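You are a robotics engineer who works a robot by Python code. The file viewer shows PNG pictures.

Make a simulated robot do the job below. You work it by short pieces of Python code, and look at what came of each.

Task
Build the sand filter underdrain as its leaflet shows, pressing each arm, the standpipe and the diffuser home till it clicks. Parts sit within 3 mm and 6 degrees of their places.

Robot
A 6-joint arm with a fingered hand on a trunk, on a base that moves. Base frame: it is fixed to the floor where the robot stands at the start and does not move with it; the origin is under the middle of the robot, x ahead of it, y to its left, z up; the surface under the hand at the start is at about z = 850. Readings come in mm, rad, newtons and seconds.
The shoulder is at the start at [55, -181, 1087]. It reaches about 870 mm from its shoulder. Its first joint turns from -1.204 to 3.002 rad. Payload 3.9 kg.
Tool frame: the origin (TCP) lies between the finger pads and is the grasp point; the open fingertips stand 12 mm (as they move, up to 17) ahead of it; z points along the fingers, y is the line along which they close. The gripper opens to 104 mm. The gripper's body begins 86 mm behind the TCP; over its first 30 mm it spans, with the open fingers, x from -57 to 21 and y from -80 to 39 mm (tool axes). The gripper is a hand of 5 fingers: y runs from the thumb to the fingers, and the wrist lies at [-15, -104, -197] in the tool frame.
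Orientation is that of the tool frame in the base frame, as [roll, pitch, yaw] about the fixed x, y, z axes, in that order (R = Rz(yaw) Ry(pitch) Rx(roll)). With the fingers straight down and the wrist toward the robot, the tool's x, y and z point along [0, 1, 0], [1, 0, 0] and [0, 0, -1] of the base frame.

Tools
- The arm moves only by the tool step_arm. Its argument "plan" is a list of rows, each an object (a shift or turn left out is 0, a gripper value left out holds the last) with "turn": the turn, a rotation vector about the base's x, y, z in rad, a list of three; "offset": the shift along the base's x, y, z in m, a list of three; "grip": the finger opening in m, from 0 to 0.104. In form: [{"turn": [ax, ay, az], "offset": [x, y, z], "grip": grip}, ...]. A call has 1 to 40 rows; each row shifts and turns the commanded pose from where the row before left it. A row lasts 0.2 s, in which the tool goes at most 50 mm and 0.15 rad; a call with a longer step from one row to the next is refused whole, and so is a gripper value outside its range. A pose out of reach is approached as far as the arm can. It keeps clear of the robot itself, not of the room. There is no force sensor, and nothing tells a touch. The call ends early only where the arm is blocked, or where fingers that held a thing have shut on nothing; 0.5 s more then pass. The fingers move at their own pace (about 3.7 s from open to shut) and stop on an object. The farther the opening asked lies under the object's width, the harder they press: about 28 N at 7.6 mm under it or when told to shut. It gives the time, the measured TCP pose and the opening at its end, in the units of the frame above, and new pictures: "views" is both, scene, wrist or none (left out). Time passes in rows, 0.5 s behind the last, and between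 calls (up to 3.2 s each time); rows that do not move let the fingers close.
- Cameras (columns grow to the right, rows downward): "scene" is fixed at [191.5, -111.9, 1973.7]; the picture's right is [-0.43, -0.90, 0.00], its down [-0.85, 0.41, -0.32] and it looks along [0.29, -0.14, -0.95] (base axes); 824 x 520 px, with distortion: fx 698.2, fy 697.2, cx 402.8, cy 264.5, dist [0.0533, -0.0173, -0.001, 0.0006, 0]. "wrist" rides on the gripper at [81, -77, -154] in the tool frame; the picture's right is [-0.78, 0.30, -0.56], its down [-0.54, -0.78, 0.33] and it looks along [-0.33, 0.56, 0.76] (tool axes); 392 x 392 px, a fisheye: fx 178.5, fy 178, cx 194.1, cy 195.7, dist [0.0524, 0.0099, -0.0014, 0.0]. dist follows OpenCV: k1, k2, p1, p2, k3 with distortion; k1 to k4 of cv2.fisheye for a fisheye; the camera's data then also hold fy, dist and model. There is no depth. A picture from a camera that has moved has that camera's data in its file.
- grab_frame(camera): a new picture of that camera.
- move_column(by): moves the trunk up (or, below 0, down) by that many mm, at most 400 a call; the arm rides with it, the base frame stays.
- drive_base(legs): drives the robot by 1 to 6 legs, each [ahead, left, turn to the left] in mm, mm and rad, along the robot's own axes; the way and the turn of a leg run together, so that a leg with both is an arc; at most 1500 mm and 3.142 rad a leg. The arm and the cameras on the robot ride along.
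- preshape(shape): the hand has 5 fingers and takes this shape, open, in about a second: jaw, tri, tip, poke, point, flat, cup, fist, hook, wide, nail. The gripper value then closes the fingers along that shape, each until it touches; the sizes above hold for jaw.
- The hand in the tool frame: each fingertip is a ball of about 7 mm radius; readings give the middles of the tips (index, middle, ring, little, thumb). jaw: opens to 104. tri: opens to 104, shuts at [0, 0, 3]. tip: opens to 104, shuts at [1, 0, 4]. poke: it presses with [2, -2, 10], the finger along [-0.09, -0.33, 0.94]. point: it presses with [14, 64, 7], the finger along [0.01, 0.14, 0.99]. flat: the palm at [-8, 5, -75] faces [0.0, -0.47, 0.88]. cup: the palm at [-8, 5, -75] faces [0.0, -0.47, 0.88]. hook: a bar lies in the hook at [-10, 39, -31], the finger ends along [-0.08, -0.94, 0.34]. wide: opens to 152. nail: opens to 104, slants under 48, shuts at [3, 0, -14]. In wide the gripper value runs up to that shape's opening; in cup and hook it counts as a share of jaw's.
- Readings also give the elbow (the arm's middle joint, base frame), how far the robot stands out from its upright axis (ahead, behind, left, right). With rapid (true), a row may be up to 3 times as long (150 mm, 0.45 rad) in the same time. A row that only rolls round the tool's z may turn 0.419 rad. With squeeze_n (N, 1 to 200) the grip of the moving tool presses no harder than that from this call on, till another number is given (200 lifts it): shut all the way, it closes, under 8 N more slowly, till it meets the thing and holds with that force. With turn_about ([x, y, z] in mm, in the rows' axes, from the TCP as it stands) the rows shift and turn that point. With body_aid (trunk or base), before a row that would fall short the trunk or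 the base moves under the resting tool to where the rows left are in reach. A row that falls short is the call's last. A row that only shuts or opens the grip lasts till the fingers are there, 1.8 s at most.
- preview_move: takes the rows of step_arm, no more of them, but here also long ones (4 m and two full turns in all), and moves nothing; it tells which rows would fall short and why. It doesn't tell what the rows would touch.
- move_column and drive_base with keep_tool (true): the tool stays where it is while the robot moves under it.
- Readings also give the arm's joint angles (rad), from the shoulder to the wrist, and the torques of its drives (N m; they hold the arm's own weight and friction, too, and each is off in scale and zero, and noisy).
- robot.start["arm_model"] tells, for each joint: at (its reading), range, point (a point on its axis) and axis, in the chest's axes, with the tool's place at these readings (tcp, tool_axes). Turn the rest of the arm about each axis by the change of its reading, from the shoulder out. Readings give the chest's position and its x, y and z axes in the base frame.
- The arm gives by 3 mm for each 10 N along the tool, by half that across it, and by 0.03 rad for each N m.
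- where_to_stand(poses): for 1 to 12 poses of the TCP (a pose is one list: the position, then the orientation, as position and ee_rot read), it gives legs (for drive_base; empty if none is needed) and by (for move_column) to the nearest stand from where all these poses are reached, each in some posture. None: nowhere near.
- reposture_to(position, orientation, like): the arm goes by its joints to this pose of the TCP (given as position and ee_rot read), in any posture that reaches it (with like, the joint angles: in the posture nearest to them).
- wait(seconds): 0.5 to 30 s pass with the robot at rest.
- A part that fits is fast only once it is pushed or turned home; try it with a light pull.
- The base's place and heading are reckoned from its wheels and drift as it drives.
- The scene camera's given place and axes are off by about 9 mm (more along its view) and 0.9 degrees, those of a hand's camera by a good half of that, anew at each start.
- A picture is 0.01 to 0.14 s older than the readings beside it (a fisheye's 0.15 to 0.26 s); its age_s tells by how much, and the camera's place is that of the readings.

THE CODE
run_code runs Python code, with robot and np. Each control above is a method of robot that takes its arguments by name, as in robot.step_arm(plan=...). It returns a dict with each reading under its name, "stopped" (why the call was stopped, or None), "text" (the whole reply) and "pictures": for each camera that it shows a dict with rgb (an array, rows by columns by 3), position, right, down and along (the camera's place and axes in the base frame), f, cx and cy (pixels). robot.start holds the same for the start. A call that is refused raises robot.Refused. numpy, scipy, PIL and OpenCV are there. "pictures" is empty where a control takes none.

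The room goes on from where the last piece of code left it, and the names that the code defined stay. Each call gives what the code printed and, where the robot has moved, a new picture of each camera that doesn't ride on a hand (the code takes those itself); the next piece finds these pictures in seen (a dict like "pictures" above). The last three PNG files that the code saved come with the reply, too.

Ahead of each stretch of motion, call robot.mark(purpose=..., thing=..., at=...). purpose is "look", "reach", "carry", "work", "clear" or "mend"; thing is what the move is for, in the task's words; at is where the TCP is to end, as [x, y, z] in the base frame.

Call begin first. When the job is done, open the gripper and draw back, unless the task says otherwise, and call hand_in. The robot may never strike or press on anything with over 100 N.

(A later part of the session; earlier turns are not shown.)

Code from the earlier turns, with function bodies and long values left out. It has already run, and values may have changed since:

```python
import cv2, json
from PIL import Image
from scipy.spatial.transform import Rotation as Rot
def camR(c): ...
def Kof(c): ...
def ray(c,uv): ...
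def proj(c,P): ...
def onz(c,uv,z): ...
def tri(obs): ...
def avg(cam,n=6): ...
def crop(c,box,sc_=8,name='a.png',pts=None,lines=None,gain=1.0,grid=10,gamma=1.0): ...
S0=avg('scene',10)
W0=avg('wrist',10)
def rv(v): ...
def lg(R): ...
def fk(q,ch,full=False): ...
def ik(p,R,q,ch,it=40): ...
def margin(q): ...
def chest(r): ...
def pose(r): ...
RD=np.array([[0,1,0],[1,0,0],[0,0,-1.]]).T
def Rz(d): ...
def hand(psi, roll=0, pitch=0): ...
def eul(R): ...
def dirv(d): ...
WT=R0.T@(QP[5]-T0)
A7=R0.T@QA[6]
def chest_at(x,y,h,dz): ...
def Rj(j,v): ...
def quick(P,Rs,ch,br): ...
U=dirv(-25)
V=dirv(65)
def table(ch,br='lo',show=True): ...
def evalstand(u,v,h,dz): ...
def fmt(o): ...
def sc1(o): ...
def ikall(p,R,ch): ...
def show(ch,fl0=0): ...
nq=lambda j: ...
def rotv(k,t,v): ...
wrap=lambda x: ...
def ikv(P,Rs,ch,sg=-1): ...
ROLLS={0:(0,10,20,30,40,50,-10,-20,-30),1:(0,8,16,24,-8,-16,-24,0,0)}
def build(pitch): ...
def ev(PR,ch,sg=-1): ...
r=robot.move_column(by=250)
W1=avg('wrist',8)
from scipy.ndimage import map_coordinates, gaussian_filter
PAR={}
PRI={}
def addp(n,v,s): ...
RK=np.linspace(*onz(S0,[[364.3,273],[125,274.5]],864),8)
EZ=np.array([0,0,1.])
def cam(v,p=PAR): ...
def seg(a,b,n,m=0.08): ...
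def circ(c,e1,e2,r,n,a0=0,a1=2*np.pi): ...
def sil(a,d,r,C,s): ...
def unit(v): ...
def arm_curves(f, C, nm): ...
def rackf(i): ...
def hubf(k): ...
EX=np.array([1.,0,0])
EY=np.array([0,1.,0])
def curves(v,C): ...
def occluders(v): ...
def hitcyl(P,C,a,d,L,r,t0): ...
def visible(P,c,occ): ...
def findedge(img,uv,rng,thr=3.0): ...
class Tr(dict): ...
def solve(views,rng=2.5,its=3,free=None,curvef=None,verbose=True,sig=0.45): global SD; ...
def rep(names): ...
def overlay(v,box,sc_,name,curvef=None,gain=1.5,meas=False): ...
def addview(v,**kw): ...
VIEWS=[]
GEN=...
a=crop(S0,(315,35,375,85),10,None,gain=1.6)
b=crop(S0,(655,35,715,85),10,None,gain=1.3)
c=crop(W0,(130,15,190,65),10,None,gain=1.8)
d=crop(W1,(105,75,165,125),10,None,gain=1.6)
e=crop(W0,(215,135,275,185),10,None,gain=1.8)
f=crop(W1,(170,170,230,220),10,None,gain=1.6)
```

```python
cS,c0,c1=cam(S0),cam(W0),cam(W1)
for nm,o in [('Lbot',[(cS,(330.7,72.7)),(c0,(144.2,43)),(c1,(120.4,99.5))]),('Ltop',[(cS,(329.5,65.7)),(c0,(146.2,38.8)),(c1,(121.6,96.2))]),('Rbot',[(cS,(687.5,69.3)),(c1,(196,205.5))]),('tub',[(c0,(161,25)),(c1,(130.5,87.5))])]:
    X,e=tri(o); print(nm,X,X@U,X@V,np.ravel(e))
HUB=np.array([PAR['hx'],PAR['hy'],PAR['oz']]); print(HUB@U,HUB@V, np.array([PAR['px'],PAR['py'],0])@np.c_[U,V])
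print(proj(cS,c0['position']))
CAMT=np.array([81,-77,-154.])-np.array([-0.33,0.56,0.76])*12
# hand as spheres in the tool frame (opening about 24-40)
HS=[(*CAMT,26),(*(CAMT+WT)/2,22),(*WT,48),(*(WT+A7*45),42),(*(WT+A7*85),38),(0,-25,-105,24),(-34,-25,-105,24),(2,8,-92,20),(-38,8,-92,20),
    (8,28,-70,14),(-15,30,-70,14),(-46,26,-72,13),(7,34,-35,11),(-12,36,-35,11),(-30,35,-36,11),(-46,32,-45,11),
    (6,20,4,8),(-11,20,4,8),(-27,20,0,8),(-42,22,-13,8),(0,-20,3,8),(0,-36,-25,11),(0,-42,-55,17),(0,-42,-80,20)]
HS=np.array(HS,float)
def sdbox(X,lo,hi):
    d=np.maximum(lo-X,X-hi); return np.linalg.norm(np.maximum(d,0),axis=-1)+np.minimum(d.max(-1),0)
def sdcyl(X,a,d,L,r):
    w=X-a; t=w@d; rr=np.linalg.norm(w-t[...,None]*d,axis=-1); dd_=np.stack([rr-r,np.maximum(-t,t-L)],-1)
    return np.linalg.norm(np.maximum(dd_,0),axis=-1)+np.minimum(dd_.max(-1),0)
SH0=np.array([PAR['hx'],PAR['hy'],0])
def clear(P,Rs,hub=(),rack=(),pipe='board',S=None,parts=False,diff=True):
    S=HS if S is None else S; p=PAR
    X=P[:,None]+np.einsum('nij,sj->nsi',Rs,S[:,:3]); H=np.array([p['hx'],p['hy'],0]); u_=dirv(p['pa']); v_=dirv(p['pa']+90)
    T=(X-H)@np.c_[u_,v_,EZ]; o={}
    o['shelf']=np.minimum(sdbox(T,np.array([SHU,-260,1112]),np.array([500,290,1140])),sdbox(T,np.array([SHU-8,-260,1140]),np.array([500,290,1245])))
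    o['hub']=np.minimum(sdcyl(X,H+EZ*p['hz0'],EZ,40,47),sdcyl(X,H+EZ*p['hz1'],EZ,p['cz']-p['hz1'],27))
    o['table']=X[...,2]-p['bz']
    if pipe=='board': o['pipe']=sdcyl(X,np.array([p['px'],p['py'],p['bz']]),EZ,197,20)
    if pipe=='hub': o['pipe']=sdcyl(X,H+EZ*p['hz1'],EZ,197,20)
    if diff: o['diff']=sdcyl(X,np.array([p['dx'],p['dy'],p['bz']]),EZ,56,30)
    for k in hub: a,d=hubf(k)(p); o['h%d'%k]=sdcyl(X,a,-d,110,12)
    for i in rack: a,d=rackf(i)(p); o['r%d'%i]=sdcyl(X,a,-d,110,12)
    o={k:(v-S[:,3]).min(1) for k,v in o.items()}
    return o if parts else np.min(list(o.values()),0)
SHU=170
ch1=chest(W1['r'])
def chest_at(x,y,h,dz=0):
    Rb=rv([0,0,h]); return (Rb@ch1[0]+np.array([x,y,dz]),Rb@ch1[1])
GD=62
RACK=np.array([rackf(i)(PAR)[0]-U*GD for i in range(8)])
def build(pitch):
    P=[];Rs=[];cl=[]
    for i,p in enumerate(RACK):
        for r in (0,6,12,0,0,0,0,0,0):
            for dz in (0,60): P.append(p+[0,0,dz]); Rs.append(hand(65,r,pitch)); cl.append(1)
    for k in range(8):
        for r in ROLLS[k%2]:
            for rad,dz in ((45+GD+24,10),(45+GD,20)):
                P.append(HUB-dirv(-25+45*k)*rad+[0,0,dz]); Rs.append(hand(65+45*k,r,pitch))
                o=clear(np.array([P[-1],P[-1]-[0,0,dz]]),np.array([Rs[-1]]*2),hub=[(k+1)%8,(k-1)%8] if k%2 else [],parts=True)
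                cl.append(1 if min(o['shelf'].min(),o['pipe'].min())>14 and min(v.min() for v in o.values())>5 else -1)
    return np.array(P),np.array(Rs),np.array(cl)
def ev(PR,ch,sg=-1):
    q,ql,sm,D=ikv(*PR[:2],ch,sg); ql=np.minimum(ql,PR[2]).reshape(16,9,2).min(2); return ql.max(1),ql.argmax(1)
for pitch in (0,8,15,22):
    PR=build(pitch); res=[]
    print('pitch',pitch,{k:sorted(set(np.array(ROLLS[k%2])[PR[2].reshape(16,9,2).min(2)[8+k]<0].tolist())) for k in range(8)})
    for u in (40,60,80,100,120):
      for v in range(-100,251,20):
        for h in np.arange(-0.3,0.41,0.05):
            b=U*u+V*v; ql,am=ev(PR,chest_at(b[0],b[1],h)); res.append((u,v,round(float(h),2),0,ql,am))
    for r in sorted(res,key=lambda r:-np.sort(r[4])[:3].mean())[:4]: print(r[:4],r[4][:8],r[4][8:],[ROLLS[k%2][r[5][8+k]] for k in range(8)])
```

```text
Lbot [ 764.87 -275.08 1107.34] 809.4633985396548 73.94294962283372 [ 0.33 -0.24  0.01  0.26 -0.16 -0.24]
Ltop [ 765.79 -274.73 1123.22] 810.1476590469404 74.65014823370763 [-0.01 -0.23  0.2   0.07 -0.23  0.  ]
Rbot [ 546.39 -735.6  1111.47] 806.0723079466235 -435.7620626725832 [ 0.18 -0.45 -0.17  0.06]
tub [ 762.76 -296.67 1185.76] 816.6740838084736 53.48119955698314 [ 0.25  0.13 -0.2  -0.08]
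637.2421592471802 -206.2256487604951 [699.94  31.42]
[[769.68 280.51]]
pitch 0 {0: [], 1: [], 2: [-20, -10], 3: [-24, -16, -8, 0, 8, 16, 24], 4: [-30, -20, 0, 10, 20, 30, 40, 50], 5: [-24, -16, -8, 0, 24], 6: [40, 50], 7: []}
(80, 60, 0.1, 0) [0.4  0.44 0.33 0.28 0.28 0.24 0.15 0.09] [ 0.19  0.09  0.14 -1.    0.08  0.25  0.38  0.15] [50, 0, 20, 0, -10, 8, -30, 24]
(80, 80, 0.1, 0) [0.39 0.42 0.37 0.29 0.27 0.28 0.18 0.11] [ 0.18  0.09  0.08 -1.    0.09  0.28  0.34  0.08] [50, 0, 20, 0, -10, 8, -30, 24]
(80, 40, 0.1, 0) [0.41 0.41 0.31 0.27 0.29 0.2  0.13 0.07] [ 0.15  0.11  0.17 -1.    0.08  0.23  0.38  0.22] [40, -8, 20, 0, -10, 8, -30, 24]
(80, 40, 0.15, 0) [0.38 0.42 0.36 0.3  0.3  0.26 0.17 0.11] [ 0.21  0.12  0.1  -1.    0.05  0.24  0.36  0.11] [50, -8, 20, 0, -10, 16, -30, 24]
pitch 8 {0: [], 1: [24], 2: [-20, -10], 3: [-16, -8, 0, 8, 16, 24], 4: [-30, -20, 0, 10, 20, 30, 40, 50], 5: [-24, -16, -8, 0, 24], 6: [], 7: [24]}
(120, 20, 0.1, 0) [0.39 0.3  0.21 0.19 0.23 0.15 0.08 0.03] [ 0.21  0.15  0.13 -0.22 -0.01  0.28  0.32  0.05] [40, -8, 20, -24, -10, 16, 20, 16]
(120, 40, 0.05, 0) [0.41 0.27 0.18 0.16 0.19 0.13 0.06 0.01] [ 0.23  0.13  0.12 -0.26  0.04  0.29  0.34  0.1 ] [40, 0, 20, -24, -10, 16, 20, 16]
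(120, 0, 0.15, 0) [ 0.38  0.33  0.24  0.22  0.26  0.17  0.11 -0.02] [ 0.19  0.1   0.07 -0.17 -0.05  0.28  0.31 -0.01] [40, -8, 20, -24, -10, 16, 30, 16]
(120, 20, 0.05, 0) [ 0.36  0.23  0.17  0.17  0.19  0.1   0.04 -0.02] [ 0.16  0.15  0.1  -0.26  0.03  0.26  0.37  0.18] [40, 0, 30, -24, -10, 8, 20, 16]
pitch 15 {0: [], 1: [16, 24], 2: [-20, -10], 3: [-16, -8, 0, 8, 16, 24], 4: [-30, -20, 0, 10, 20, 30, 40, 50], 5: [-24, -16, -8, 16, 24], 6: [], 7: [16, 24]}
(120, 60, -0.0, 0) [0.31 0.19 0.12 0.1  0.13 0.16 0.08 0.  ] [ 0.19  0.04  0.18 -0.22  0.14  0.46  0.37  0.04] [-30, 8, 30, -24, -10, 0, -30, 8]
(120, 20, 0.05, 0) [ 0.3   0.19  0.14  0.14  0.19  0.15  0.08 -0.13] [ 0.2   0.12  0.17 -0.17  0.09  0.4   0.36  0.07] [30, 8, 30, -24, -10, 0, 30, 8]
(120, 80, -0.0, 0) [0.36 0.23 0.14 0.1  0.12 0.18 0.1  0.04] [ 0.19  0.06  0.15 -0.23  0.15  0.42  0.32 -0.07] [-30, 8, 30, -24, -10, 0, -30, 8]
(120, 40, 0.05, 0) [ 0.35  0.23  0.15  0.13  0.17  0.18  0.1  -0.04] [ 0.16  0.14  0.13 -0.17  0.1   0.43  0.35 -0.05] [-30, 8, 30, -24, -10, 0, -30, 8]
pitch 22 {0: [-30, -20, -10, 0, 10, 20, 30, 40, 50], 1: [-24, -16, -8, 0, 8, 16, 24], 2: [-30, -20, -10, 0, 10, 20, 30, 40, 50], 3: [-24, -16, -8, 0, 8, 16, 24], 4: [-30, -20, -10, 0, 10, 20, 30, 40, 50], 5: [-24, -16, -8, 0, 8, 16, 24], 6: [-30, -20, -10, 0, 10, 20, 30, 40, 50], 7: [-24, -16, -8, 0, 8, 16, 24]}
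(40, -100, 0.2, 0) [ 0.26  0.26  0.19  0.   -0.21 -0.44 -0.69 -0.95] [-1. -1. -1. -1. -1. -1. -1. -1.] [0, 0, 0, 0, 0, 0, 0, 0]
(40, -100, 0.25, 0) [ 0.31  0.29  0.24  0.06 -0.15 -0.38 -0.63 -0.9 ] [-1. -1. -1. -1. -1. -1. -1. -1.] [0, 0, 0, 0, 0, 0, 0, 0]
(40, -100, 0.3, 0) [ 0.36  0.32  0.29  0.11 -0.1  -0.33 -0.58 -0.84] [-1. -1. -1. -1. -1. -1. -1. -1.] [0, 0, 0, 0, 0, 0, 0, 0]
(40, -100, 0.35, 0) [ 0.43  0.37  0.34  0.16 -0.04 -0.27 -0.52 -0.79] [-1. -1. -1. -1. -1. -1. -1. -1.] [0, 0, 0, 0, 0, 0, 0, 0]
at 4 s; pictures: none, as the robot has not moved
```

```python
def clear(P,Rs,hub=(),rack=(),pipe='board',S=None,parts=False,diff=True):
    S=HS if S is None else S; p=PAR
    X=P[:,None]+np.einsum('nij,sj->nsi',Rs,S[:,:3]); H=np.array([p['hx'],p['hy'],0]); u_=dirv(p['pa']); v_=dirv(p['pa']+90)
    T=(X-H)@np.c_[u_,v_,EZ]-[0,0,p['bz']-841.3]; o={}
    o['shelf']=np.minimum(sdbox(T,np.array([170,-232,1107]),np.array([500,282,1126])),sdbox(T,np.array([173,-225,1126]),np.array([500,275,1190])))
    o['hub']=np.minimum(sdcyl(X,H+EZ*p['hz0'],EZ,40,47),sdcyl(X,H+EZ*p['hz1'],EZ,p['cz']-p['hz1'],27))
    o['table']=X[...,2]-p['bz']
    if pipe=='board': o['pipe']=sdcyl(X,np.array([p['px'],p['py'],p['bz']]),EZ,197,20)
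    if pipe=='hub': o['pipe']=sdcyl(X,H+EZ*p['hz1'],EZ,197,20)
    if diff: o['diff']=sdcyl(X,np.array([p['dx'],p['dy'],p['bz']]),EZ,56,30)
    for k in hub: a,d=hubf(k)(p); o['h%d'%k]=sdcyl(X,a,-d,110,12)
    for i in rack: a,d=rackf(i)(p); o['r%d'%i]=sdcyl(X,a,-d,110,12)
    o={k:(v-S[:,3]).min(1) for k,v in o.items()}
    return o if parts else np.min(list(o.values()),0)
b=U*100+V*70; ch=chest_at(b[0],b[1],0.02)
for k in (3,4,5):
    for pitch in (0,12,20):
        s_=''
        for r in (-10,0,10,20,28,36):
            P=np.array([HUB-dirv(-25+45*k)*rad for rad in (45+GD+22,45+GD)]); Rs=np.array([hand(65+45*k,r,pitch)]*2)
            o=clear(P,Rs,hub=[(k+1)%8,(k-1)%8] if k%2 else [],parts=True); o={a:v.min() for a,v in o.items()}
            s_+=' | r%d sh%d pi%d hub%d nb%d q%.2f'%(r,o['shelf'],o['pipe'],o['hub'],min([v for a,v in o.items() if a[0]=='h' and a!='hub']+[99]),ikv(P,Rs,ch)[1].min())
        print(k,pitch,s_)
```

```text
3 0  | r-10 sh-10 pi162 hub12 nb16 q-0.32 | r0 sh-25 pi179 hub13 nb13 q-0.15 | r10 sh-7 pi200 hub14 nb10 q0.01 | r20 sh5 pi224 hub14 nb8 q0.08 | r28 sh10 pi245 hub14 nb2 q0.20 | r36 sh24 pi265 hub14 nb-4 q0.25
3 12  | r-10 sh1 pi124 hub10 nb11 q-0.14 | r0 sh2 pi142 hub8 nb9 q-0.01 | r10 sh0 pi166 hub7 nb7 q0.01 | r20 sh10 pi192 hub9 nb0 q0.11 | r28 sh27 pi214 hub10 nb-6 q0.23 | r36 sh47 pi237 hub11 nb-12 q0.14
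3 20  | r-10 sh20 pi101 hub2 nb9 q-0.04 | r0 sh5 pi119 hub1 nb6 q-0.00 | r10 sh6 pi143 hub2 nb0 q0.03 | r20 sh26 pi171 hub4 nb-7 q0.13 | r28 sh45 pi193 hub5 nb-12 q0.10 | r36 sh65 pi216 hub5 nb-17 q-0.02
4 0  | r-10 sh19 pi42 hub12 nb99 q0.11 | r0 sh10 pi79 hub13 nb99 q0.13 | r10 sh-1 pi117 hub14 nb99 q0.14 | r20 sh-8 pi155 hub14 nb99 q0.18 | r28 sh-10 pi185 hub14 nb99 q0.17 | r36 sh-8 pi196 hub14 nb99 q0.12
4 12  | r-10 sh27 pi37 hub10 nb99 q0.21 | r0 sh10 pi74 hub8 nb99 q0.20 | r10 sh-1 pi111 hub7 nb99 q0.22 | r20 sh-7 pi149 hub9 nb99 q0.29 | r28 sh-8 pi178 hub10 nb99 q0.36 | r36 sh-5 pi195 hub11 nb99 q0.33
4 20  | r-10 sh25 pi37 hub2 nb99 q0.28 | r0 sh9 pi71 hub1 nb99 q0.27 | r10 sh0 pi107 hub2 nb99 q0.30 | r20 sh-4 pi143 hub4 nb99 q0.38 | r28 sh-4 pi171 hub5 nb99 q0.34 | r36 sh-2 pi194 hub5 nb99 q0.31
5 0  | r-10 sh91 pi-24 hub12 nb16 q0.40 | r0 sh66 pi1 hub13 nb13 q0.32 | r10 sh42 pi32 hub14 nb10 q0.28 | r20 sh20 pi62 hub14 nb8 q0.26 | r28 sh8 pi87 hub14 nb2 q0.24 | r36 sh6 pi106 hub14 nb-4 q0.23
5 12  | r-10 sh108 pi-4 hub10 nb11 q0.52 | r0 sh83 pi20 hub8 nb9 q0.47 | r10 sh57 pi48 hub7 nb7 q0.42 | r20 sh33 pi78 hub9 nb0 q0.39 | r28 sh15 pi101 hub10 nb-6 q0.38 | r36 sh1 pi106 hub11 nb-12 q0.38
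5 20  | r-10 sh124 pi18 hub2 nb9 q0.48 | r0 sh98 pi37 hub1 nb6 q0.43 | r10 sh73 pi62 hub2 nb0 q0.39 | r20 sh48 pi90 hub4 nb-7 q0.36 | r28 sh28 pi105 hub5 nb-12 q0.35 | r36 sh11 pi106 hub5 nb-17 q0.34
at 4 s; pictures: none, as the robot has not moved
```

```python
HS[2,3]=44; HS[3,3]=36; HS[4,3]=34
RROLL=(0,6,12,18,24,0,0,0,0)
def build(g,pitch):
    P=[];Rs=[];cl=[]; gd=62 if g=='B' else 42; o_=90 if g=='B' else -90
    for i in range(8):
        p=rackf(i)(PAR)[0]-U*gd
        for r in RROLL:
            for dz in (0,50): P.append(p+[0,0,dz]); Rs.append(hand(-25+o_,r,pitch)); cl.append(1)
    for k in range(8):
        for r in ROLLS[k%2]:
            for rad,dz in ((45+gd+22,10),(45+gd,20)):
                P.append(HUB-dirv(-25+45*k)*rad+[0,0,dz]); Rs.append(hand(-25+o_+45*k,r,pitch))
                o=clear(np.array([P[-1],P[-1]-[0,0,dz]]),np.array([Rs[-1]]*2),hub=[(k+1)%8,(k-1)%8] if k%2 else [],parts=True)
                cl.append(1 if min(o['shelf'].min(),o['pipe'].min())>12 and min(v.min() for v in o.values())>4 else -1)
    return np.array(P),np.array(Rs),np.array(cl)
PRS={(g,p):build(g,p) for g in 'AB' for p in (-8,0,10)}
for k_,PR in PRS.items(): print(k_,{k:sorted(set(np.array(ROLLS[k%2])[PR[2].reshape(16,9,2).min(2)[8+k]<0].tolist())) for k in range(8)})
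for u,v,h in [(80,60,0.1),(100,70,0.0),(120,120,-0.1),(120,160,-0.2),(60,100,0),(100,140,0)]:
    b=U*u+V*v; print('stand',u,v,h)
    for k_,PR in PRS.items():
        ql,am=ev(PR,chest_at(b[0],b[1],h)); print('  ',k_,ql[:8],RROLL[am[1]],ql[8:],[ROLLS[k%2][am[8+k]] for k in range(8)])
```

```text
('A', -8) {0: [], 1: [], 2: [], 3: [], 4: [], 5: [-24, -16, -8, 0, 8], 6: [-20, -10], 7: [-24, -16]}
('A', 0) {0: [], 1: [], 2: [], 3: [], 4: [-10, 0, 10, 20, 30, 40, 50], 5: [-24, -16, -8, 0, 8, 16], 6: [-20, -10], 7: [-24, -16]}
('A', 10) {0: [], 1: [], 2: [], 3: [], 4: [-10, 0, 10, 20, 30, 40, 50], 5: [-16, -8, 0, 8, 16, 24], 6: [-20, -10], 7: [-24, -16]}
('B', -8) {0: [], 1: [], 2: [-20, -10], 3: [-24, -16, -8, 0, 8, 16, 24], 4: [-30, -10, 0, 10, 20, 30, 40, 50], 5: [-24, -16, -8, 0, 24], 6: [40, 50], 7: []}
('B', 0) {0: [], 1: [], 2: [-20, -10], 3: [-24, -16, -8, 0, 8, 16, 24], 4: [-30, 0, 10, 20, 30, 40, 50], 5: [-24, -16, -8, 0, 24], 6: [40, 50], 7: []}
('B', 10) {0: [], 1: [24], 2: [-20, -10], 3: [-16, -8, 0, 8, 16, 24], 4: [-30, -20, -10, 0, 10, 20, 30, 40, 50], 5: [-24, -16, -8, 24], 6: [], 7: [24]}
stand 80 60 0.1
   ('A', -8) [-0.38 -0.35 -0.31 -0.27 -0.17 -0.08 -0.11 -0.39] 0 [ 0.04  0.2   0.2   0.2   0.29  0.22  0.27 -0.13] [20, -24, 40, 24, 40, 24, 40, 24]
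   ('A', 0) [-0.3  -0.25 -0.21 -0.18 -0.11 -0.03 -0.01 -0.3 ] 0 [ 0.1   0.21  0.19  0.2  -0.42  0.1   0.31 -0.04] [10, -24, 40, 24, -20, 24, 50, 24]
   ('A', 10) [-0.14 -0.09 -0.05 -0.04  0.02 -0.01 -0.04 -0.21] 0 [ 0.12  0.13  0.17  0.09 -0.62 -0.82  0.15 -0.05] [10, -24, 40, 0, -20, -24, 50, 24]
   ('B', -8) [0.34 0.37 0.42 0.36 0.31 0.19 0.1  0.04] 0 [ 0.21  0.13 -0.   -1.   -0.16  0.16  0.38  0.18] [50, -8, 20, 0, -20, 8, -30, 24]
   ('B', 0) [0.42 0.46 0.35 0.3  0.3  0.24 0.15 0.09] 0 [ 0.19  0.09  0.14 -1.    0.1   0.25  0.38  0.15] [50, 0, 20, 0, -10, 8, -30, 24]
   ('B', 10) [0.43 0.38 0.28 0.24 0.25 0.3  0.21 0.03] 0 [ 0.16  0.11  0.1  -0.43 -1.    0.4   0.32  0.01] [40, 8, 20, -24, 0, 0, -30, 16]
stand 100 70 0.0
   ('A', -8) [-0.32 -0.27 -0.24 -0.22 -0.16 -0.06 -0.09 -0.37] 0 [ 0.11  0.26  0.25  0.27  0.29  0.15  0.33 -0.07] [20, -24, 40, 24, 30, 24, 50, 24]
   ('A', 0) [-0.2  -0.15 -0.13 -0.11 -0.06 -0.06 -0.09 -0.28] 0 [ 0.11  0.28  0.25  0.24 -0.4   0.03  0.25 -0.12] [20, -24, 40, 16, -20, 24, 50, 24]
   ('A', 10) [-0.03  0.03  0.02 -0.01 -0.09 -0.13 -0.15 -0.2 ] 0 [ 0.08  0.21  0.23  0.11 -0.6  -0.79  0.1  -0.16] [10, -24, 40, 0, -20, -24, 50, 24]
   ('B', -8) [ 0.32  0.35  0.33  0.29  0.18  0.06 -0.02 -0.07] 0 [ 0.16  0.13  0.08 -1.   -0.13  0.15  0.4   0.29] [50, -8, 30, 0, -20, 8, 0, 24]
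   ('B', 0) [ 0.42  0.35  0.26  0.23  0.23  0.12  0.04 -0.02] 0 [ 0.21  0.16  0.13 -1.    0.11  0.23  0.39  0.27] [40, 0, 30, 0, -10, 8, 10, 24]
   ('B', 10) [0.38 0.26 0.19 0.17 0.19 0.18 0.1  0.04] 0 [ 0.19  0.14  0.18 -0.4  -1.    0.41  0.38  0.16] [-30, 16, 30, -24, 0, 0, -30, 16]
stand 120 120 -0.1
   ('A', -8) [-0.26 -0.21 -0.17 -0.16 -0.15 -0.09 -0.13 -0.15] 0 [ 0.12  0.31  0.23  0.29  0.26  0.12  0.32 -0.07] [20, -24, 40, 24, 30, 24, 50, 24]
   ('A', 0) [-0.14 -0.07 -0.03 -0.07 -0.09 -0.15 -0.18 -0.2 ] 0 [ 0.1   0.23  0.21  0.21 -0.5   0.01  0.28 -0.08] [20, -24, 40, 0, -20, 24, 50, 24]
   ('A', 10) [ 0.04  0.05  0.01 -0.08 -0.18 -0.24 -0.24 -0.25] 6 [ 0.17  0.15  0.2  -0.01 -0.69 -0.83  0.13 -0.12] [10, -24, 30, 0, -20, -24, 50, 24]
   ('B', -8) [ 0.31  0.32  0.29  0.23  0.15  0.01 -0.1  -0.16] 0 [ 0.22  0.16  0.01 -1.   -0.09  0.19  0.4   0.28] [50, 0, 40, 0, -20, 8, 0, 24]
   ('B', 0) [ 0.4   0.33  0.21  0.16  0.17  0.07 -0.03 -0.1 ] 0 [ 0.19  0.16  0.08 -1.    0.15  0.27  0.38  0.26] [40, 8, 40, 0, -10, 8, 10, 24]
   ('B', 10) [ 0.34  0.22  0.13  0.09  0.1   0.13  0.04 -0.03] 0 [ 0.23  0.11  0.21 -0.41 -1.    0.46  0.35  0.17] [-30, 16, 30, -24, 0, 0, 20, 16]
stand 120 160 -0.2
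   ('A', -8) [-0.19 -0.14 -0.1  -0.09 -0.11 -0.14 -0.18 -0.2 ] 0 [ 0.18  0.32  0.31  0.17  0.17  0.08  0.25 -0.14] [30, -24, 30, 8, 50, 24, 50, 24]
   ('A', 0) [-0.08 -0.01 -0.02 -0.06 -0.12 -0.2  -0.23 -0.26] 0 [ 0.19  0.25  0.23  0.   -0.7   0.01  0.27 -0.12] [20, -24, 20, 8, -20, 24, 50, 24]
   ('A', 10) [ 0.1   0.05  0.02 -0.1  -0.22 -0.29 -0.29 -0.31] 6 [ 0.17  0.17  0.22 -0.22 -0.89 -0.98  0.15 -0.12] [10, -24, 20, 8, -20, -24, 50, 24]
   ('B', -8) [ 0.38  0.37  0.25  0.19  0.15 -0.01 -0.13 -0.21] 0 [ 0.21  0.16 -0.   -1.   -0.2   0.26  0.45  0.33] [-30, 16, 20, 0, -20, 8, 0, 24]
   ('B', 0) [ 0.4   0.27  0.16  0.11  0.12  0.05 -0.06 -0.14] 0 [ 0.25  0.16  0.07 -1.    0.03  0.33  0.42  0.32] [40, 24, 50, 0, -10, 8, -30, 24]
   ('B', 10) [ 0.24  0.14  0.07  0.04  0.05  0.1   0.01 -0.07] 0 [ 0.21 -0.05  0.18 -0.55 -1.    0.51  0.4   0.26] [-10, 16, 50, -24, 0, 0, 20, 16]
stand 60 100 0
   ('A', -8) [-0.32 -0.28 -0.25 -0.21 -0.13 -0.06 -0.11 -0.37] 0 [ 0.1   0.3   0.24  0.19  0.05  0.17  0.31 -0.05] [20, -24, 30, 0, 50, 24, 50, 24]
   ('A', 0) [-0.23 -0.18 -0.15 -0.12 -0.08 -0.01 -0.   -0.27] 0 [ 0.12  0.23  0.23  0.03 -0.7   0.07  0.32 -0.05] [20, -24, 30, 0, -20, 24, 50, 24]
   ('A', 10) [-0.08 -0.03  0.01  0.02  0.04 -0.02 -0.06 -0.17] 0 [ 0.16  0.15  0.14 -0.19 -0.9  -1.    0.18 -0.09] [10, -24, 20, 0, -20, 0, 50, 24]
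   ('B', -8) [0.43 0.47 0.39 0.33 0.32 0.2  0.1  0.03] 0 [ 0.23  0.13 -0.01 -1.   -0.36  0.27  0.46  0.27] [50, 8, 50, 0, -20, 8, -30, 24]
   ('B', 0) [0.44 0.4  0.31 0.27 0.27 0.24 0.15 0.08] 0 [ 0.2   0.15  0.12 -1.   -0.12  0.34  0.4   0.26] [40, 8, 40, 0, -10, 8, -30, 24]
   ('B', 10) [0.38 0.29 0.23 0.2  0.22 0.27 0.2  0.01] 0 [ 0.19  0.08  0.17 -0.66 -1.    0.45  0.34  0.19] [-20, 16, 40, -24, 0, 0, 20, 16]
stand 100 140 0
   ('A', -8) [-0.35 -0.33 -0.28 -0.25 -0.23 -0.18 -0.09 -0.03] 0 [ 0.11  0.15  0.19  0.2   0.26  0.21  0.21 -0.04] [10, -24, 40, 24, 50, 24, 40, 24]
   ('A', 0) [-0.28 -0.22 -0.16 -0.13 -0.12 -0.08 -0.05 -0.08] 0 [-0.01  0.05  0.13  0.09 -0.61  0.09  0.27 -0.1 ] [10, -24, 30, 8, -20, 24, 40, 16]
   ('A', 10) [-0.13 -0.04  0.02  0.01  0.01 -0.07 -0.12 -0.15] 0 [ 0.12 -0.14  0.13 -0.13 -0.79 -0.89  0.26 -0.01] [0, -24, 30, 8, -20, -24, 50, 24]
   ('B', -8) [ 0.3   0.32  0.34  0.34  0.3   0.21  0.09 -0.01] 0 [ 0.04  0.12 -0.08 -1.   -0.12  0.23  0.35  0.05] [50, 0, 10, 0, -20, 8, -30, 24]
   ('B', 0) [0.37 0.41 0.38 0.27 0.23 0.24 0.14 0.05] 0 [ 0.14  0.09  0.04 -1.    0.11  0.34  0.28  0.06] [-30, 0, 30, 0, -10, 8, 30, 24]
   ('B', 10) [0.39 0.41 0.28 0.2  0.17 0.18 0.2  0.12] 0 [ 0.17  0.1   0.12 -0.46 -1.    0.35  0.27 -0.09] [50, 8, 30, -24, 0, 0, 30, 16]
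at 4 s; pictures: none, as the robot has not moved
```

```python
from scipy.optimize import linear_sum_assignment
import itertools
def build(g,pitch):
    P=[];Rs=[];cl=[]; gd=62 if g=='B' else 42; o_=90 if g=='B' else -90
    for i in range(8):
        p=rackf(i)(PAR)[0]-U*gd
        for r in RROLL:
            for dz in (0,45): P.append(p+[0,0,dz]); Rs.append(hand(-25+o_,r,pitch)); cl.append(0.3-0.008*r)
    for k in range(8):
        for r in ROLLS[k%2]:
            for rad,dz in ((45+gd+22,4),(45+gd,10)):
                P.append(HUB-dirv(-25+45*k)*rad+[0,0,dz]); Rs.append(hand(-25+o_+45*k,r,pitch))
                o=clear(np.array([P[-1],P[-1]-[0,0,dz]]),np.array([Rs[-1]]*2),hub=[(k+1)%8,(k-1)%8] if k%2 else [],parts=True)
                cl.append(0.3-0.003*abs(r) if min(o['shelf'].min(),o['pipe'].min())>14 and min(v.min() for v in o.values())>4 else -1)
    return np.array(P),np.array(Rs),np.array(cl)
PRS={k_:build(*k_) for k_ in [('A',10),('A',18),('B',0),('B',10)]}; KEYS=list(PRS)
res=[]
for u in (40,60,80,100,120):
  for v in range(-100,301,20):
    for h in np.arange(-0.5,0.41,0.05):
        b=U*u+V*v; ch=chest_at(b[0],b[1],h); E=[ev(PRS[k_],ch) for k_ in KEYS]
        M=np.array([np.minimum(e[0][8:,None],e[0][None,:8]) for e in E]); res.append(((u,v,round(float(h),2)),M.max(0),M.argmax(0),E))
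def assign(r,ks,sl):
    M=r[1][np.ix_(ks,sl)]; c=np.exp(-M*25); a,b=linear_sum_assignment(c)
    return c[a,b].sum(),r[0],[(ks[i],sl[j],KEYS[r[2][ks[i],sl[j]]],ROLLS[ks[i]%2][r[3][r[2][ks[i],sl[j]]][1][8+ks[i]]],round(float(M[i,j]),2)) for i,j in zip(a,b)]
for x in sorted([assign(r,list(range(8)),list(range(8))) for r in res])[:5]: print(x)
for sl in ([4,5,6,7],[0,1,2,3]):
    for ks in ([0,2,4,6],[1,3,5,7]):
        print(sl,ks)
        for x in sorted([assign(r,ks,sl) for r in res])[:2]: print('  ',x)
```

```text
(np.float64(0.470460368392141), (60, 40, 0.2), [(0, 0, ('B', 0), 50, 0.15), (1, 1, ('B', 0), -8, 0.13), (2, 2, ('B', 10), 20, 0.14), (3, 5, ('A', 10), 0, 0.06), (4, 3, ('B', 10), -10, 0.15), (5, 4, ('B', 10), 0, 0.3), (6, 6, ('B', 0), -10, 0.25), (7, 7, ('B', 0), 24, 0.08)])
(np.float64(0.5073784440633744), (60, 40, 0.15), [(0, 0, ('B', 10), 40, 0.18), (1, 7, ('B', 0), 0, 0.06), (2, 2, ('B', 0), 20, 0.15), (3, 5, ('A', 10), 0, 0.06), (4, 3, ('B', 10), -10, 0.18), (5, 4, ('B', 10), 0, 0.3), (6, 1, ('B', 0), 0, 0.3), (7, 6, ('B', 0), 24, 0.18)])
(np.float64(0.5863153734767923), (120, 60, 0.05), [(0, 5, ('B', 10), 40, 0.18), (1, 3, ('B', 0), -8, 0.15), (2, 6, ('B', 10), 20, 0.1), (3, 1, ('A', 18), 0, 0.08), (4, 7, ('B', 10), -10, 0.05), (5, 0, ('B', 10), 0, 0.3), (6, 2, ('B', 0), 0, 0.29), (7, 4, ('B', 0), 24, 0.19)])
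(np.float64(0.6076007949653159), (120, 40, 0.1), [(0, 3, ('B', 10), 40, 0.16), (1, 6, ('B', 10), 0, 0.1), (2, 5, ('B', 10), 20, 0.13), (3, 0, ('A', 18), 8, 0.09), (4, 7, ('B', 10), -10, 0.04), (5, 1, ('B', 10), 0, 0.3), (6, 2, ('B', 0), 0, 0.3), (7, 4, ('B', 0), 24, 0.17)])
(np.float64(0.6096499618500981), (100, 40, 0.1), [(0, 5, ('B', 10), 40, 0.18), (1, 6, ('B', 10), 0, 0.15), (2, 3, ('B', 10), 20, 0.14), (3, 1, ('A', 18), 0, 0.06), (4, 7, ('B', 0), -10, 0.04), (5, 0, ('B', 10), 0, 0.3), (6, 2, ('B', 0), 0, 0.3), (7, 4, ('B', 0), 24, 0.2)])
[4, 5, 6, 7] [0, 2, 4, 6]
   (np.float64(0.03947439115564978), (80, 100, 0.1), [(0, 4, ('B', 10), -30, 0.17), (2, 7, ('B', 10), 20, 0.17), (4, 6, ('B', 10), -10, 0.2), (6, 5, ('B', 0), 20, 0.24)])
   (np.float64(0.04586440241337392), (60, 80, 0.15), [(0, 4, ('B', 10), -30, 0.16), (2, 5, ('B', 10), 20, 0.17), (4, 6, ('B', 10), -10, 0.19), (6, 7, ('B', 0), 20, 0.19)])
[4, 5, 6, 7] [1, 3, 5, 7]
   (np.float64(0.36399756768721514), (60, 40, 0.3), [(1, 4, ('B', 10), -8, 0.11), (3, 6, ('A', 10), 16, 0.07), (5, 7, ('B', 0), 8, 0.22), (7, 5, ('A', 18), 24, 0.08)])
   (np.float64(0.3723277051442119), (80, 40, 0.3), [(1, 4, ('B', 0), -16, 0.11), (3, 6, ('A', 10), 24, 0.07), (5, 7, ('B', 0), 8, 0.23), (7, 5, ('A', 18), 24, 0.08)])
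[0, 1, 2, 3] [0, 2, 4, 6]
   (np.float64(0.017156160520664206), (100, 40, -0.05), [(0, 2, ('B', 0), 30, 0.21), (2, 3, ('B', 0), 30, 0.21), (4, 0, ('B', 10), -10, 0.21), (6, 1, ('B', 0), 0, 0.25)])
   (np.float64(0.02016752437637539), (100, 100, -0.05), [(0, 3, ('B', 0), 40, 0.18), (2, 1, ('B', 10), 30, 0.21), (4, 0, ('B', 10), -10, 0.25), (6, 2, ('B', 0), 0, 0.25)])
[0, 1, 2, 3] [1, 3, 5, 7]
   (np.float64(0.06180607497515804), (40, -100, 0.3), [(1, 0, ('B', 0), -16, 0.19), (3, 3, ('A', 18), 0, 0.12), (5, 1, ('B', 10), 0, 0.3), (7, 2, ('B', 0), 16, 0.25)])
   (np.float64(0.0678442024122414), (40, -80, 0.25), [(1, 0, ('B', 0), -8, 0.17), (3, 3, ('A', 18), -8, 0.12), (5, 1, ('B', 10), 0, 0.3), (7, 2, ('B', 0), 16, 0.25)])
at 4 s; pictures: none, as the robot has not moved
```

```python
b=U*80+V*90; h=0.1
x0,y0,h0=W1['r']['robot x, y, heading']
d=rv([0,0,-h0-h/2])@b
print(b,d)
robot.mark(purpose='reach',thing='arm',at=[655,170,866])
r=robot.drive_base(legs=[[float(d[0]),float(d[1]),h]]); print(r['text'])
W2=avg('wrist',8); W2['r']=r
for n,s_ in(('g0x',5),('g0y',5),('g0a',0.01)): addp(n,0,s_)
for v in VIEWS: v['grp']='g0'
addview(W2)
for rng in(5,3,2): solve(VIEWS,rng,2)
rep(GEN+' g0x g0y g0a')
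overlay(W2,(0,0,392,392),3,'a.png')
c=cam(W2); p,R=pose(r)
crop(W2,(150,150,310,310),7,'b.png',pts=proj(c,p+np.array(r['fingertips'])@R.T),gain=1.8);
```

```text
[110.54  47.76   0.  ] [113.04  41.5    0.  ]
time_s: 5.8
position: [461.5, -501.5, 1457.2]
ee_rot: [3.142, -0.001, 1.671]
grip_width: 103.4
shape: jaw
fingertips: [[5.8, 58.3, 3.3], [-10.4, 59.2, 4.5], [-28.1, 59.3, 1.3], [-43.1, 56.4, -18.9], [0.2, -59.3, 1.3]]
joint angles: [0.618, 1.974, 0.0, 1.517, 1.972, -1.564, -0.052]
joint torques: [2.57, 12.56, -0.17, -1.59, -0.7, 0.72, -0.08]
elbow: [115.3, -438.4, 1467.7]
trunk travel left (down, up): [-450.0, 8.0]
robot x, y, heading: [107.2, 46.7, 0.101]
stands out: [372.0, 299.0, 295.0, 644.0]
chest position: [79.1, 38.5, 1346.4]
chest axes: [[0.9949, 0.1011, -0.0004], [-0.1011, 0.9949, 0.0042], [0.0008, -0.0041, 1.0]]
5 1023:0.12 822:0.27 1035:0.23 983:0.24
3 1039:0.11 826:0.20 1035:0.22 983:0.19
2 1053:0.11 815:0.20 1028:0.20 980:0.19
st0 -1.82±3.35; st1 -1.92±3.57; st2 -0.74±4.88; sr0 -0.0021±0.0025; sr1 0.0050±0.0024; sr2 -0.0002±0.0049; wt0 -0.50±2.86; wt1 -0.88±2.79; wt2 3.97±3.99; wr0 -0.0020±0.0034; wr1 -0.0026±0.0027; wr2 -0.0009±0.0040; sbias 0.26±0.11; wbias -0.23±0.05; hx 489.17±3.57; hy -456.23±3.08; pa -24.88±0.35; ha -25.16±0.54; ps 85.17±0.52; pz 848.33±4.11; ap 45.20±0.27; hz1 914.67±3.86; hz0 875.10±4.01; oz 893.63±3.94; or 7.79±0.41; cz 937.85±3.81; cri 20.70±0.25; bx 650.03±3.69; by -46.04±3.52; ba -24.94±0.31; bu 171.46±0.88; bv 246.92±1.20; bz 842.15±4.15; az 864.99±3.81; aL 109.75±0.57; aR 11.66±0.16; sL 16.33±0.30; sR 7.03±0.12; px 646.42±3.41; py -267.28±3.18; pz1 1036.98±3.60; pR 19.79±0.18; pri 12.99±0.27; dx 697.36±3.73; dy -157.61±3.42; dz1 896.47±4.37; dR 28.79±0.41; g0x -2.38±1.71; g0y 0.08±1.72; g0a 0.0005±0.0023
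at 6 s; pictures: scene, a.png, b.png
```

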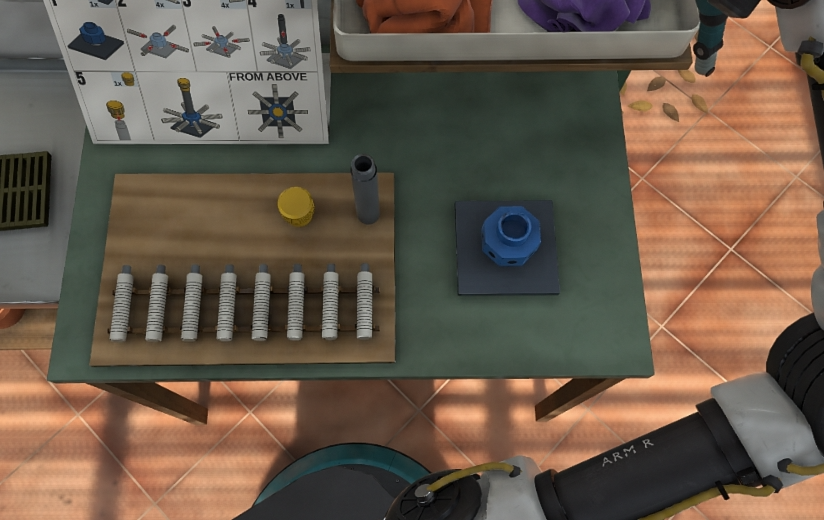

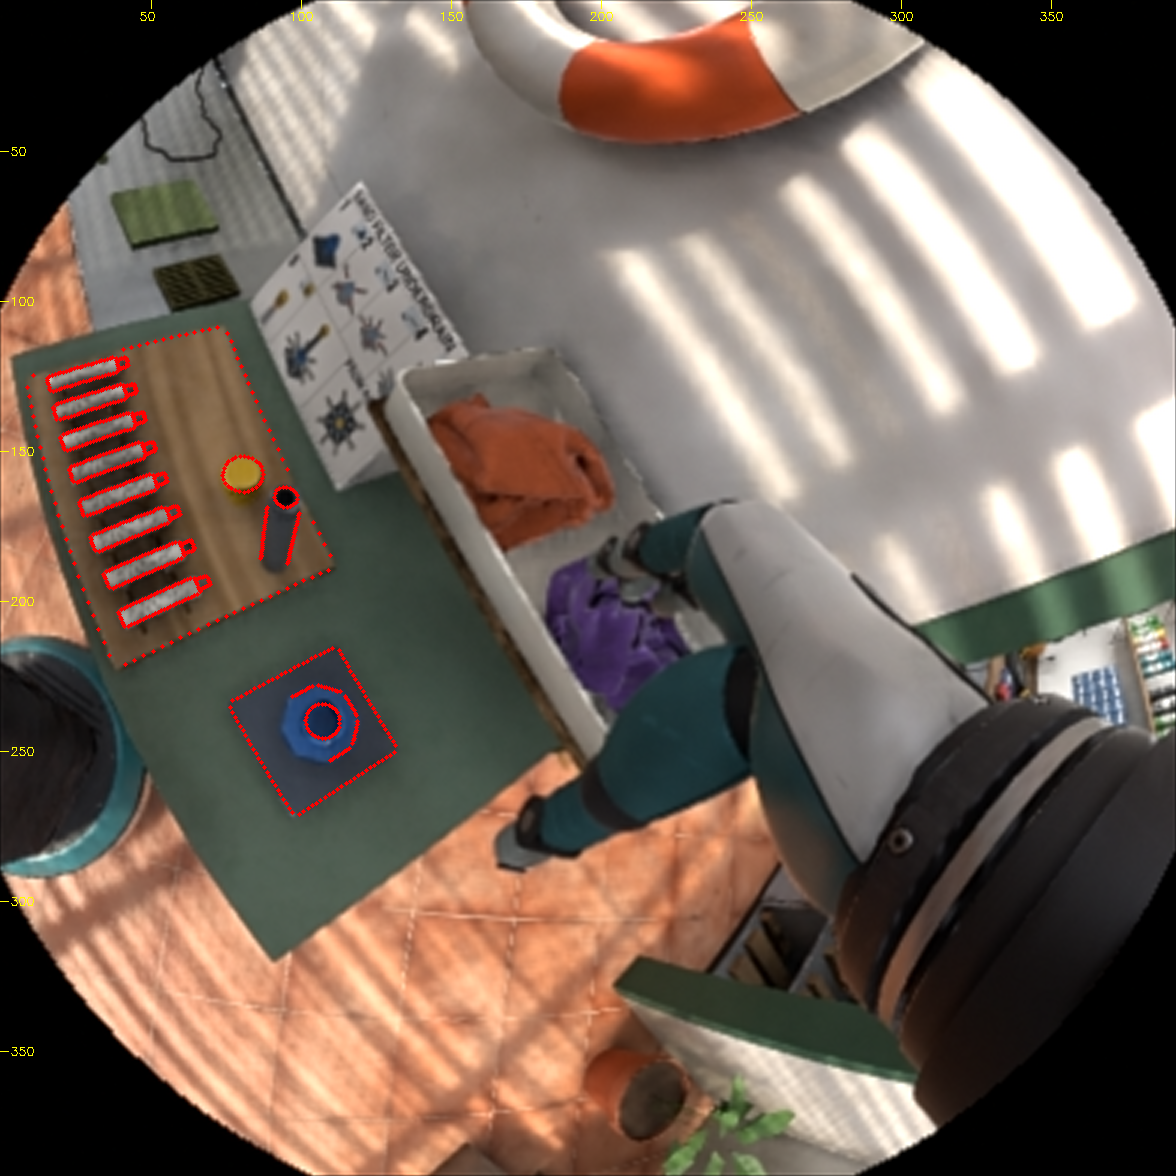

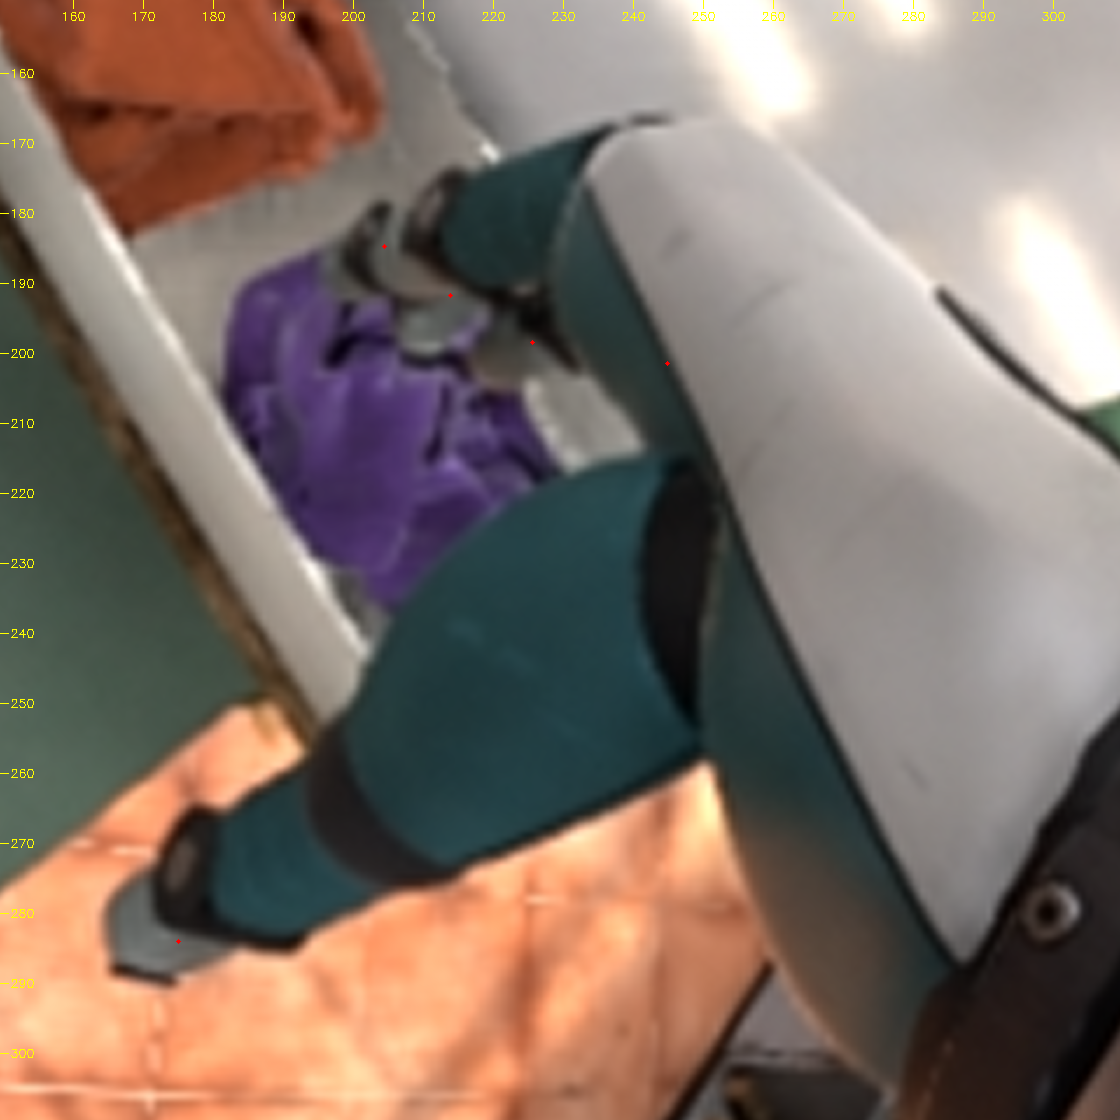

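```python
LAST=r
ch=chest(r); qc=np.array(r['joint angles'])
def ik1(p,R,ch=None,sg=-1):
    q,ql,sm,D=ikv(np.array([p],float),np.array([R]),ch or chest(LAST),sg); return q[0],ql[0],sm[0],D[0]
def hpr(R):
    M=R@RD.T; e=Rot.from_matrix(M).as_euler('ZYX',degrees=True); return e
print(hpr(hand(30,10,5)))
def jsim(qa,qb,n=9):
    for t in np.linspace(0,1,n):
        q=qa+(qb-qa)*t; p,R,ax,pt=fk(q,ch,True); o=clear(p[None],R[None],parts=True)
        print('%.2f'%t,p,hpr(R),'elbow',pt[2],{k:int(v[0]) for k,v in o.items() if k in('shelf','pipe','hub')})
pg=rackf(7)(PAR)[0]-U*62+[0,0,60]
qg=ik1(pg,hand(65,0,10)); print(qg); jsim(qc,qg[0])
for p,a in [((520,-330,1030),(0,0,0)),((530,-350,1000),(0,0,0)),((520,-350,1000),(-20,0,0)),((500,-330,1000),(-10,10,0)),((500,-300,1020),(10,0,-10)),((490,-280,1020),(20,0,0)),((500,-380,1000),(-30,10,0))]:
    print(p,a,ik1(p,hand(*a)))
```

```text
[30. 10.  5.]
(array([ 0.67, -0.22, -0.  ,  1.17,  0.42, -1.56, -0.8 ]), np.float64(0.1765398071082765), np.float64(1.828426740642592), np.float64(597.5187473740945))
0.00 [ 459.85 -496.63 1460.78] [ 5.77 -0.   -0.22] elbow [ 115.79 -441.06 1470.58] {'shelf': 301, 'hub': 510, 'pipe': 482}
0.12 [ 515.72 -514.64 1377.1 ] [10.66 -0.55  1.82] elbow [ 168.28 -459.71 1399.29] {'shelf': 199, 'hub': 429, 'pipe': 405}
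0.25 [ 571.63 -503.78 1284.6 ] [15.69 -0.54  3.88] elbow [ 221.11 -453.58 1326.11] {'shelf': 94, 'hub': 339, 'pipe': 313}
0.38 [ 622.72 -462.07 1190.47] [21.27 -0.07  5.9 ] elbow [ 270.29 -423.1  1256.55] {'shelf': 0, 'hub': 256, 'pipe': 211}
0.50 [ 664.12 -390.25 1102.48] [27.75  0.63  7.79] elbow [ 312.04 -370.59 1195.8 ] {'shelf': -31, 'hub': 206, 'pipe': 102}
0.62 [ 691.46 -291.94 1028.18] [35.34  1.26  9.42] elbow [ 343.08 -300.   1148.33] {'shelf': -14, 'hub': 214, 'pipe': 17}
0.75 [ 701.43 -173.27  974.12] [44.14  1.49 10.56] elbow [ 360.86 -216.65 1117.59] {'shelf': 43, 'hub': 271, 'pipe': 28}
0.88 [692.11 -42.25 945.17] [54.08  1.09 10.89] elbow [ 363.81 -126.83 1105.72] {'shelf': 102, 'hub': 335, 'pipe': 94}
1.00 [663.21  92.08 944.14] [65.  0. 10.] elbow [ 351.45  -37.29 1113.42] {'shelf': 223, 'hub': 430, 'pipe': 200}
(520, -330, 1030) (0, 0, 0) (array([-0.44,  1.66, -0.  ,  2.3 ,  0.67, -0.87,  1.25]), np.float64(-0.39090723214945394), np.float64(-0.4315120535824232), np.float64(370.788143118095))
(530, -350, 1000) (0, 0, 0) (array([-0.52,  1.65, -0.  ,  2.19,  0.63, -0.75,  1.22]), np.float64(-0.31862416948121336), np.float64(-0.3110402824686889), np.float64(400.2009202280779))
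(520, -350, 1000) (-20, 0, 0) (array([-0.52,  1.66, -0.  ,  2.29,  0.54, -1.04,  1.61]), np.float64(-0.2749597721481004), np.float64(-0.23826628691350066), np.float64(373.4479731680977))
(500, -330, 1000) (-10, 10, 0) (array([-0.46,  1.66, -0.  ,  2.27,  0.83, -0.98,  1.28]), np.float64(-0.26640517323609975), np.float64(-0.22400862206016625), np.float64(380.0731113573346))
(500, -300, 1020) (10, 0, -10) (array([-0.5 ,  1.68, -0.  ,  2.44,  0.51, -0.99,  1.19]), np.float64(-0.3303036165905075), np.float64(-0.3305060276508459), np.float64(333.1495249959951))
(490, -280, 1020) (20, 0, 0) (array([-0.5 ,  1.67, -0.  ,  2.37,  0.67, -0.71,  1.  ]), np.float64(-0.40747463744208806), np.float64(-0.4591243957368135), np.float64(351.8005849219193))
(500, -380, 1000) (-30, 10, 0) (array([-0.46,  1.65, -0.  ,  2.2 ,  0.83, -1.09,  1.55]), np.float64(-0.3098431044207129), np.float64(-0.2964051740345215), np.float64(396.6727255695277))
at 6 s; pictures: none, as the robot has not moved
```

```python
def mkmask(polys,dil=3):
    m=np.zeros((392,392),np.uint8)
    for p in polys: cv2.fillPoly(m,[np.array(p,np.int32)],1)
    return cv2.dilate(m,np.ones((2*dil+1,2*dil+1),np.uint8))>0
BODY=[(228,188),(232,172),(240,166),(255,166),(285,191),(310,213),(332,232),(360,233),(391,245),(391,391),(305,391),(303,360),(280,320),(279,306),(262,288),(250,258),(243,214),(230,198)]
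MOPEN=mkmask([BODY,[(240,166),(213,173),(195,184),(197,192),(208,200),(222,206),(234,203)],[(245,214),(228,218),(210,231),(198,253),(176,265),(164,280),(165,289),(176,290),(215,276),(252,258)]])
for v in VIEWS[1:]: v['mask']=MOPEN
p,R=pose(LAST); CT=R.T@(W2['position']-p); CR=R.T@camR(W2)
def vcam(p,R,mask=MOPEN):
    c=dict(W2); c['position']=p+R@CT; c['right'],c['down'],c['along']=(R@CR).T; c['mask']=mask; c['id']=None; return cam(c)
HUB=np.array([PAR['hx'],PAR['hy'],PAR['oz']])
hp=np.array([HUB+dirv(a)*48+EZ*z for a in range(0,360,30) for z in(-20,20)])
def visfrac(c,P):
    uv=proj(c,P); ok=(np.hypot(*(uv-[194,196]).T)<190); ii=np.clip(uv.round().astype(int),0,391); return (ok&~c['mask'][ii[:,1],ii[:,0]]).mean()
rs=np.random.RandomState(0); N=6000
X=np.c_[rs.uniform(400,580,N),rs.uniform(-420,-200,N),rs.uniform(950,1050,N),rs.uniform(-70,20,N),rs.uniform(-20,40,N),rs.uniform(-25,25,N)]
Rs=np.array([hand(*x[3:]) for x in X]); q,ql,sm,D=ikv(X[:,:3],Rs,ch); out=[]
for i in np.where(ql>0.08)[0]:
    vf=visfrac(vcam(X[i,:3],Rs[i]),hp)
    if vf<0.7: continue
    F=[fk(qc+(q[i]-qc)*t,ch) for t in np.linspace(0.2,1,12)]
    o=clear(np.array([f[0] for f in F]),np.array([f[1] for f in F]),rack=range(2),parts=True); o={k:int(v.min()) for k,v in o.items()}
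    if o['shelf']>45 and o['pipe']>40 and o['hub']>35: out.append((X[i,3]+40*vf,X[i],round(vf,2),round(ql[i],2),o))
print(len(out))
for o in sorted(out,key=lambda o:-o[0])[:10]: print(o[1:])
```

```text
176
(array([ 559.65, -261.86,  964.75,   19.13,   11.15,  -23.52]), np.float64(1.0), np.float64(0.3), {'shelf': 47, 'hub': 143, 'table': 174, 'pipe': 44, 'diff': 200, 'r0': 159, 'r1': 187})
(array([ 533.13, -225.15,  966.22,   18.37,   14.6 ,  -21.3 ]), np.float64(1.0), np.float64(0.19), {'shelf': 59, 'hub': 151, 'table': 170, 'pipe': 55, 'diff': 203, 'r0': 145, 'r1': 172})
(array([ 568.82, -339.52, 1017.49,   19.83,   24.42,  -24.21]), np.float64(0.96), np.float64(0.15), {'shelf': 53, 'hub': 147, 'table': 215, 'pipe': 82, 'diff': 257, 'r0': 231, 'r1': 264})
(array([ 544.14, -274.94, 1035.04,   16.68,   19.61,   17.81]), np.float64(1.0), np.float64(0.21), {'shelf': 68, 'hub': 163, 'table': 196, 'pipe': 48, 'diff': 212, 'r0': 180, 'r1': 201})
(array([ 555.64, -395.47, 1022.62,   16.52,   25.73,  -23.02]), np.float64(1.0), np.float64(0.23), {'shelf': 50, 'hub': 132, 'table': 217, 'pipe': 117, 'diff': 288, 'r0': 261, 'r1': 296})
(array([ 552.59, -236.29, 1023.6 ,   16.27,   -0.55,    4.65]), np.float64(1.0), np.float64(0.1), {'shelf': 64, 'hub': 210, 'table': 220, 'pipe': 46, 'diff': 200, 'r0': 190, 'r1': 198})
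(array([ 543.13, -239.76,  985.67,   15.7 ,    0.93,   -2.81]), np.float64(1.0), np.float64(0.22), {'shelf': 60, 'hub': 178, 'table': 192, 'pipe': 47, 'diff': 187, 'r0': 161, 'r1': 176})
(array([ 574.29, -284.59, 1041.86,   14.86,   -8.26,  -21.71]), np.float64(1.0), np.float64(0.13), {'shelf': 66, 'hub': 216, 'table': 265, 'pipe': 82, 'diff': 250, 'r0': 244, 'r1': 260})
(array([ 562.66, -221.42, 1024.78,   14.82,    7.8 ,   -0.75]), np.float64(1.0), np.float64(0.29), {'shelf': 71, 'hub': 203, 'table': 217, 'pipe': 51, 'diff': 202, 'r0': 186, 'r1': 197})
(array([ 538.82, -209.37, 1029.34,   13.96,   10.63,   -6.93]), np.float64(1.0), np.float64(0.18), {'shelf': 84, 'hub': 203, 'table': 223, 'pipe': 79, 'diff': 220, 'r0': 189, 'r1': 203})
at 6 s; pictures: none, as the robot has not moved
```

```python
for x in [(530,-250,1000,5,10,-5),(515,-260,985,0,12,0),(510,-270,980,-10,15,0),(505,-240,990,0,15,0),(520,-230,1010,10,12,0),(500,-260,970,-10,15,0)]:
    R=hand(*x[3:]); q,ql,sm,D=ik1(x[:3],R); F=[fk(qc+(q-qc)*t,ch) for t in np.linspace(0.1,1,25)]
    o=clear(np.array([f[0] for f in F]),np.array([f[1] for f in F]),rack=range(2),parts=True); c=vcam(np.array(x[:3]),R)
    print(x,q,round(ql,2),{k:int(v.min()) for k,v in o.items()},visfrac(c,hp),proj(c,HUB),np.linalg.norm(c['position']-HUB))
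```

```text
(530, -250, 1000, 5, 10, -5) [-0.03  0.97 -0.    2.3   0.75 -1.58  0.54] 0.22 {'shelf': 76, 'hub': 172, 'table': 201, 'pipe': 68, 'diff': 214, 'r0': 174, 'r1': 195} 0.9166666666666666 [[225.97 299.04]] 392.5300611579758
(515, -260, 985, 0, 12, 0) [-0.13  1.1  -0.    2.27  0.83 -1.43  0.72] 0.2 {'shelf': 74, 'hub': 155, 'table': 184, 'pipe': 64, 'diff': 209, 'r0': 159, 'r1': 184} 0.5416666666666666 [[244.89 285.06]] 375.0625290382877
(510, -270, 980, -10, 15, 0) [-0.11  1.07 -0.    2.26  0.81 -1.54  0.85] 0.22 {'shelf': 78, 'hub': 138, 'table': 179, 'pipe': 70, 'diff': 216, 'r0': 160, 'r1': 189} 0.25 [[251.42 264.24]] 368.71152554000935
(505, -240, 990, 0, 15, 0) [-0.07  1.   -0.    2.31  0.83 -1.6   0.69] 0.21 {'shelf': 83, 'hub': 161, 'table': 186, 'pipe': 73, 'diff': 214, 'r0': 158, 'r1': 181} 0.4583333333333333 [[251.52 280.13]] 394.6544160053037
(520, -230, 1010, 10, 12, 0) [-0.02  1.01 -0.    2.31  0.89 -1.55  0.54] 0.21 {'shelf': 83, 'hub': 184, 'table': 203, 'pipe': 71, 'diff': 212, 'r0': 171, 'r1': 188} 1.0 [[235.24 304.1 ]] 408.18666987202425
(500, -260, 970, -10, 15, 0) [-0.14  1.04 -0.    2.29  0.77 -1.55  0.86] 0.23 {'shelf': 78, 'hub': 136, 'table': 171, 'pipe': 72, 'diff': 214, 'r0': 150, 'r1': 179} 0.16666666666666666 [[259.64 261.  ]] 369.62601697165127
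at 6 s; pictures: none, as the robot has not moved
```

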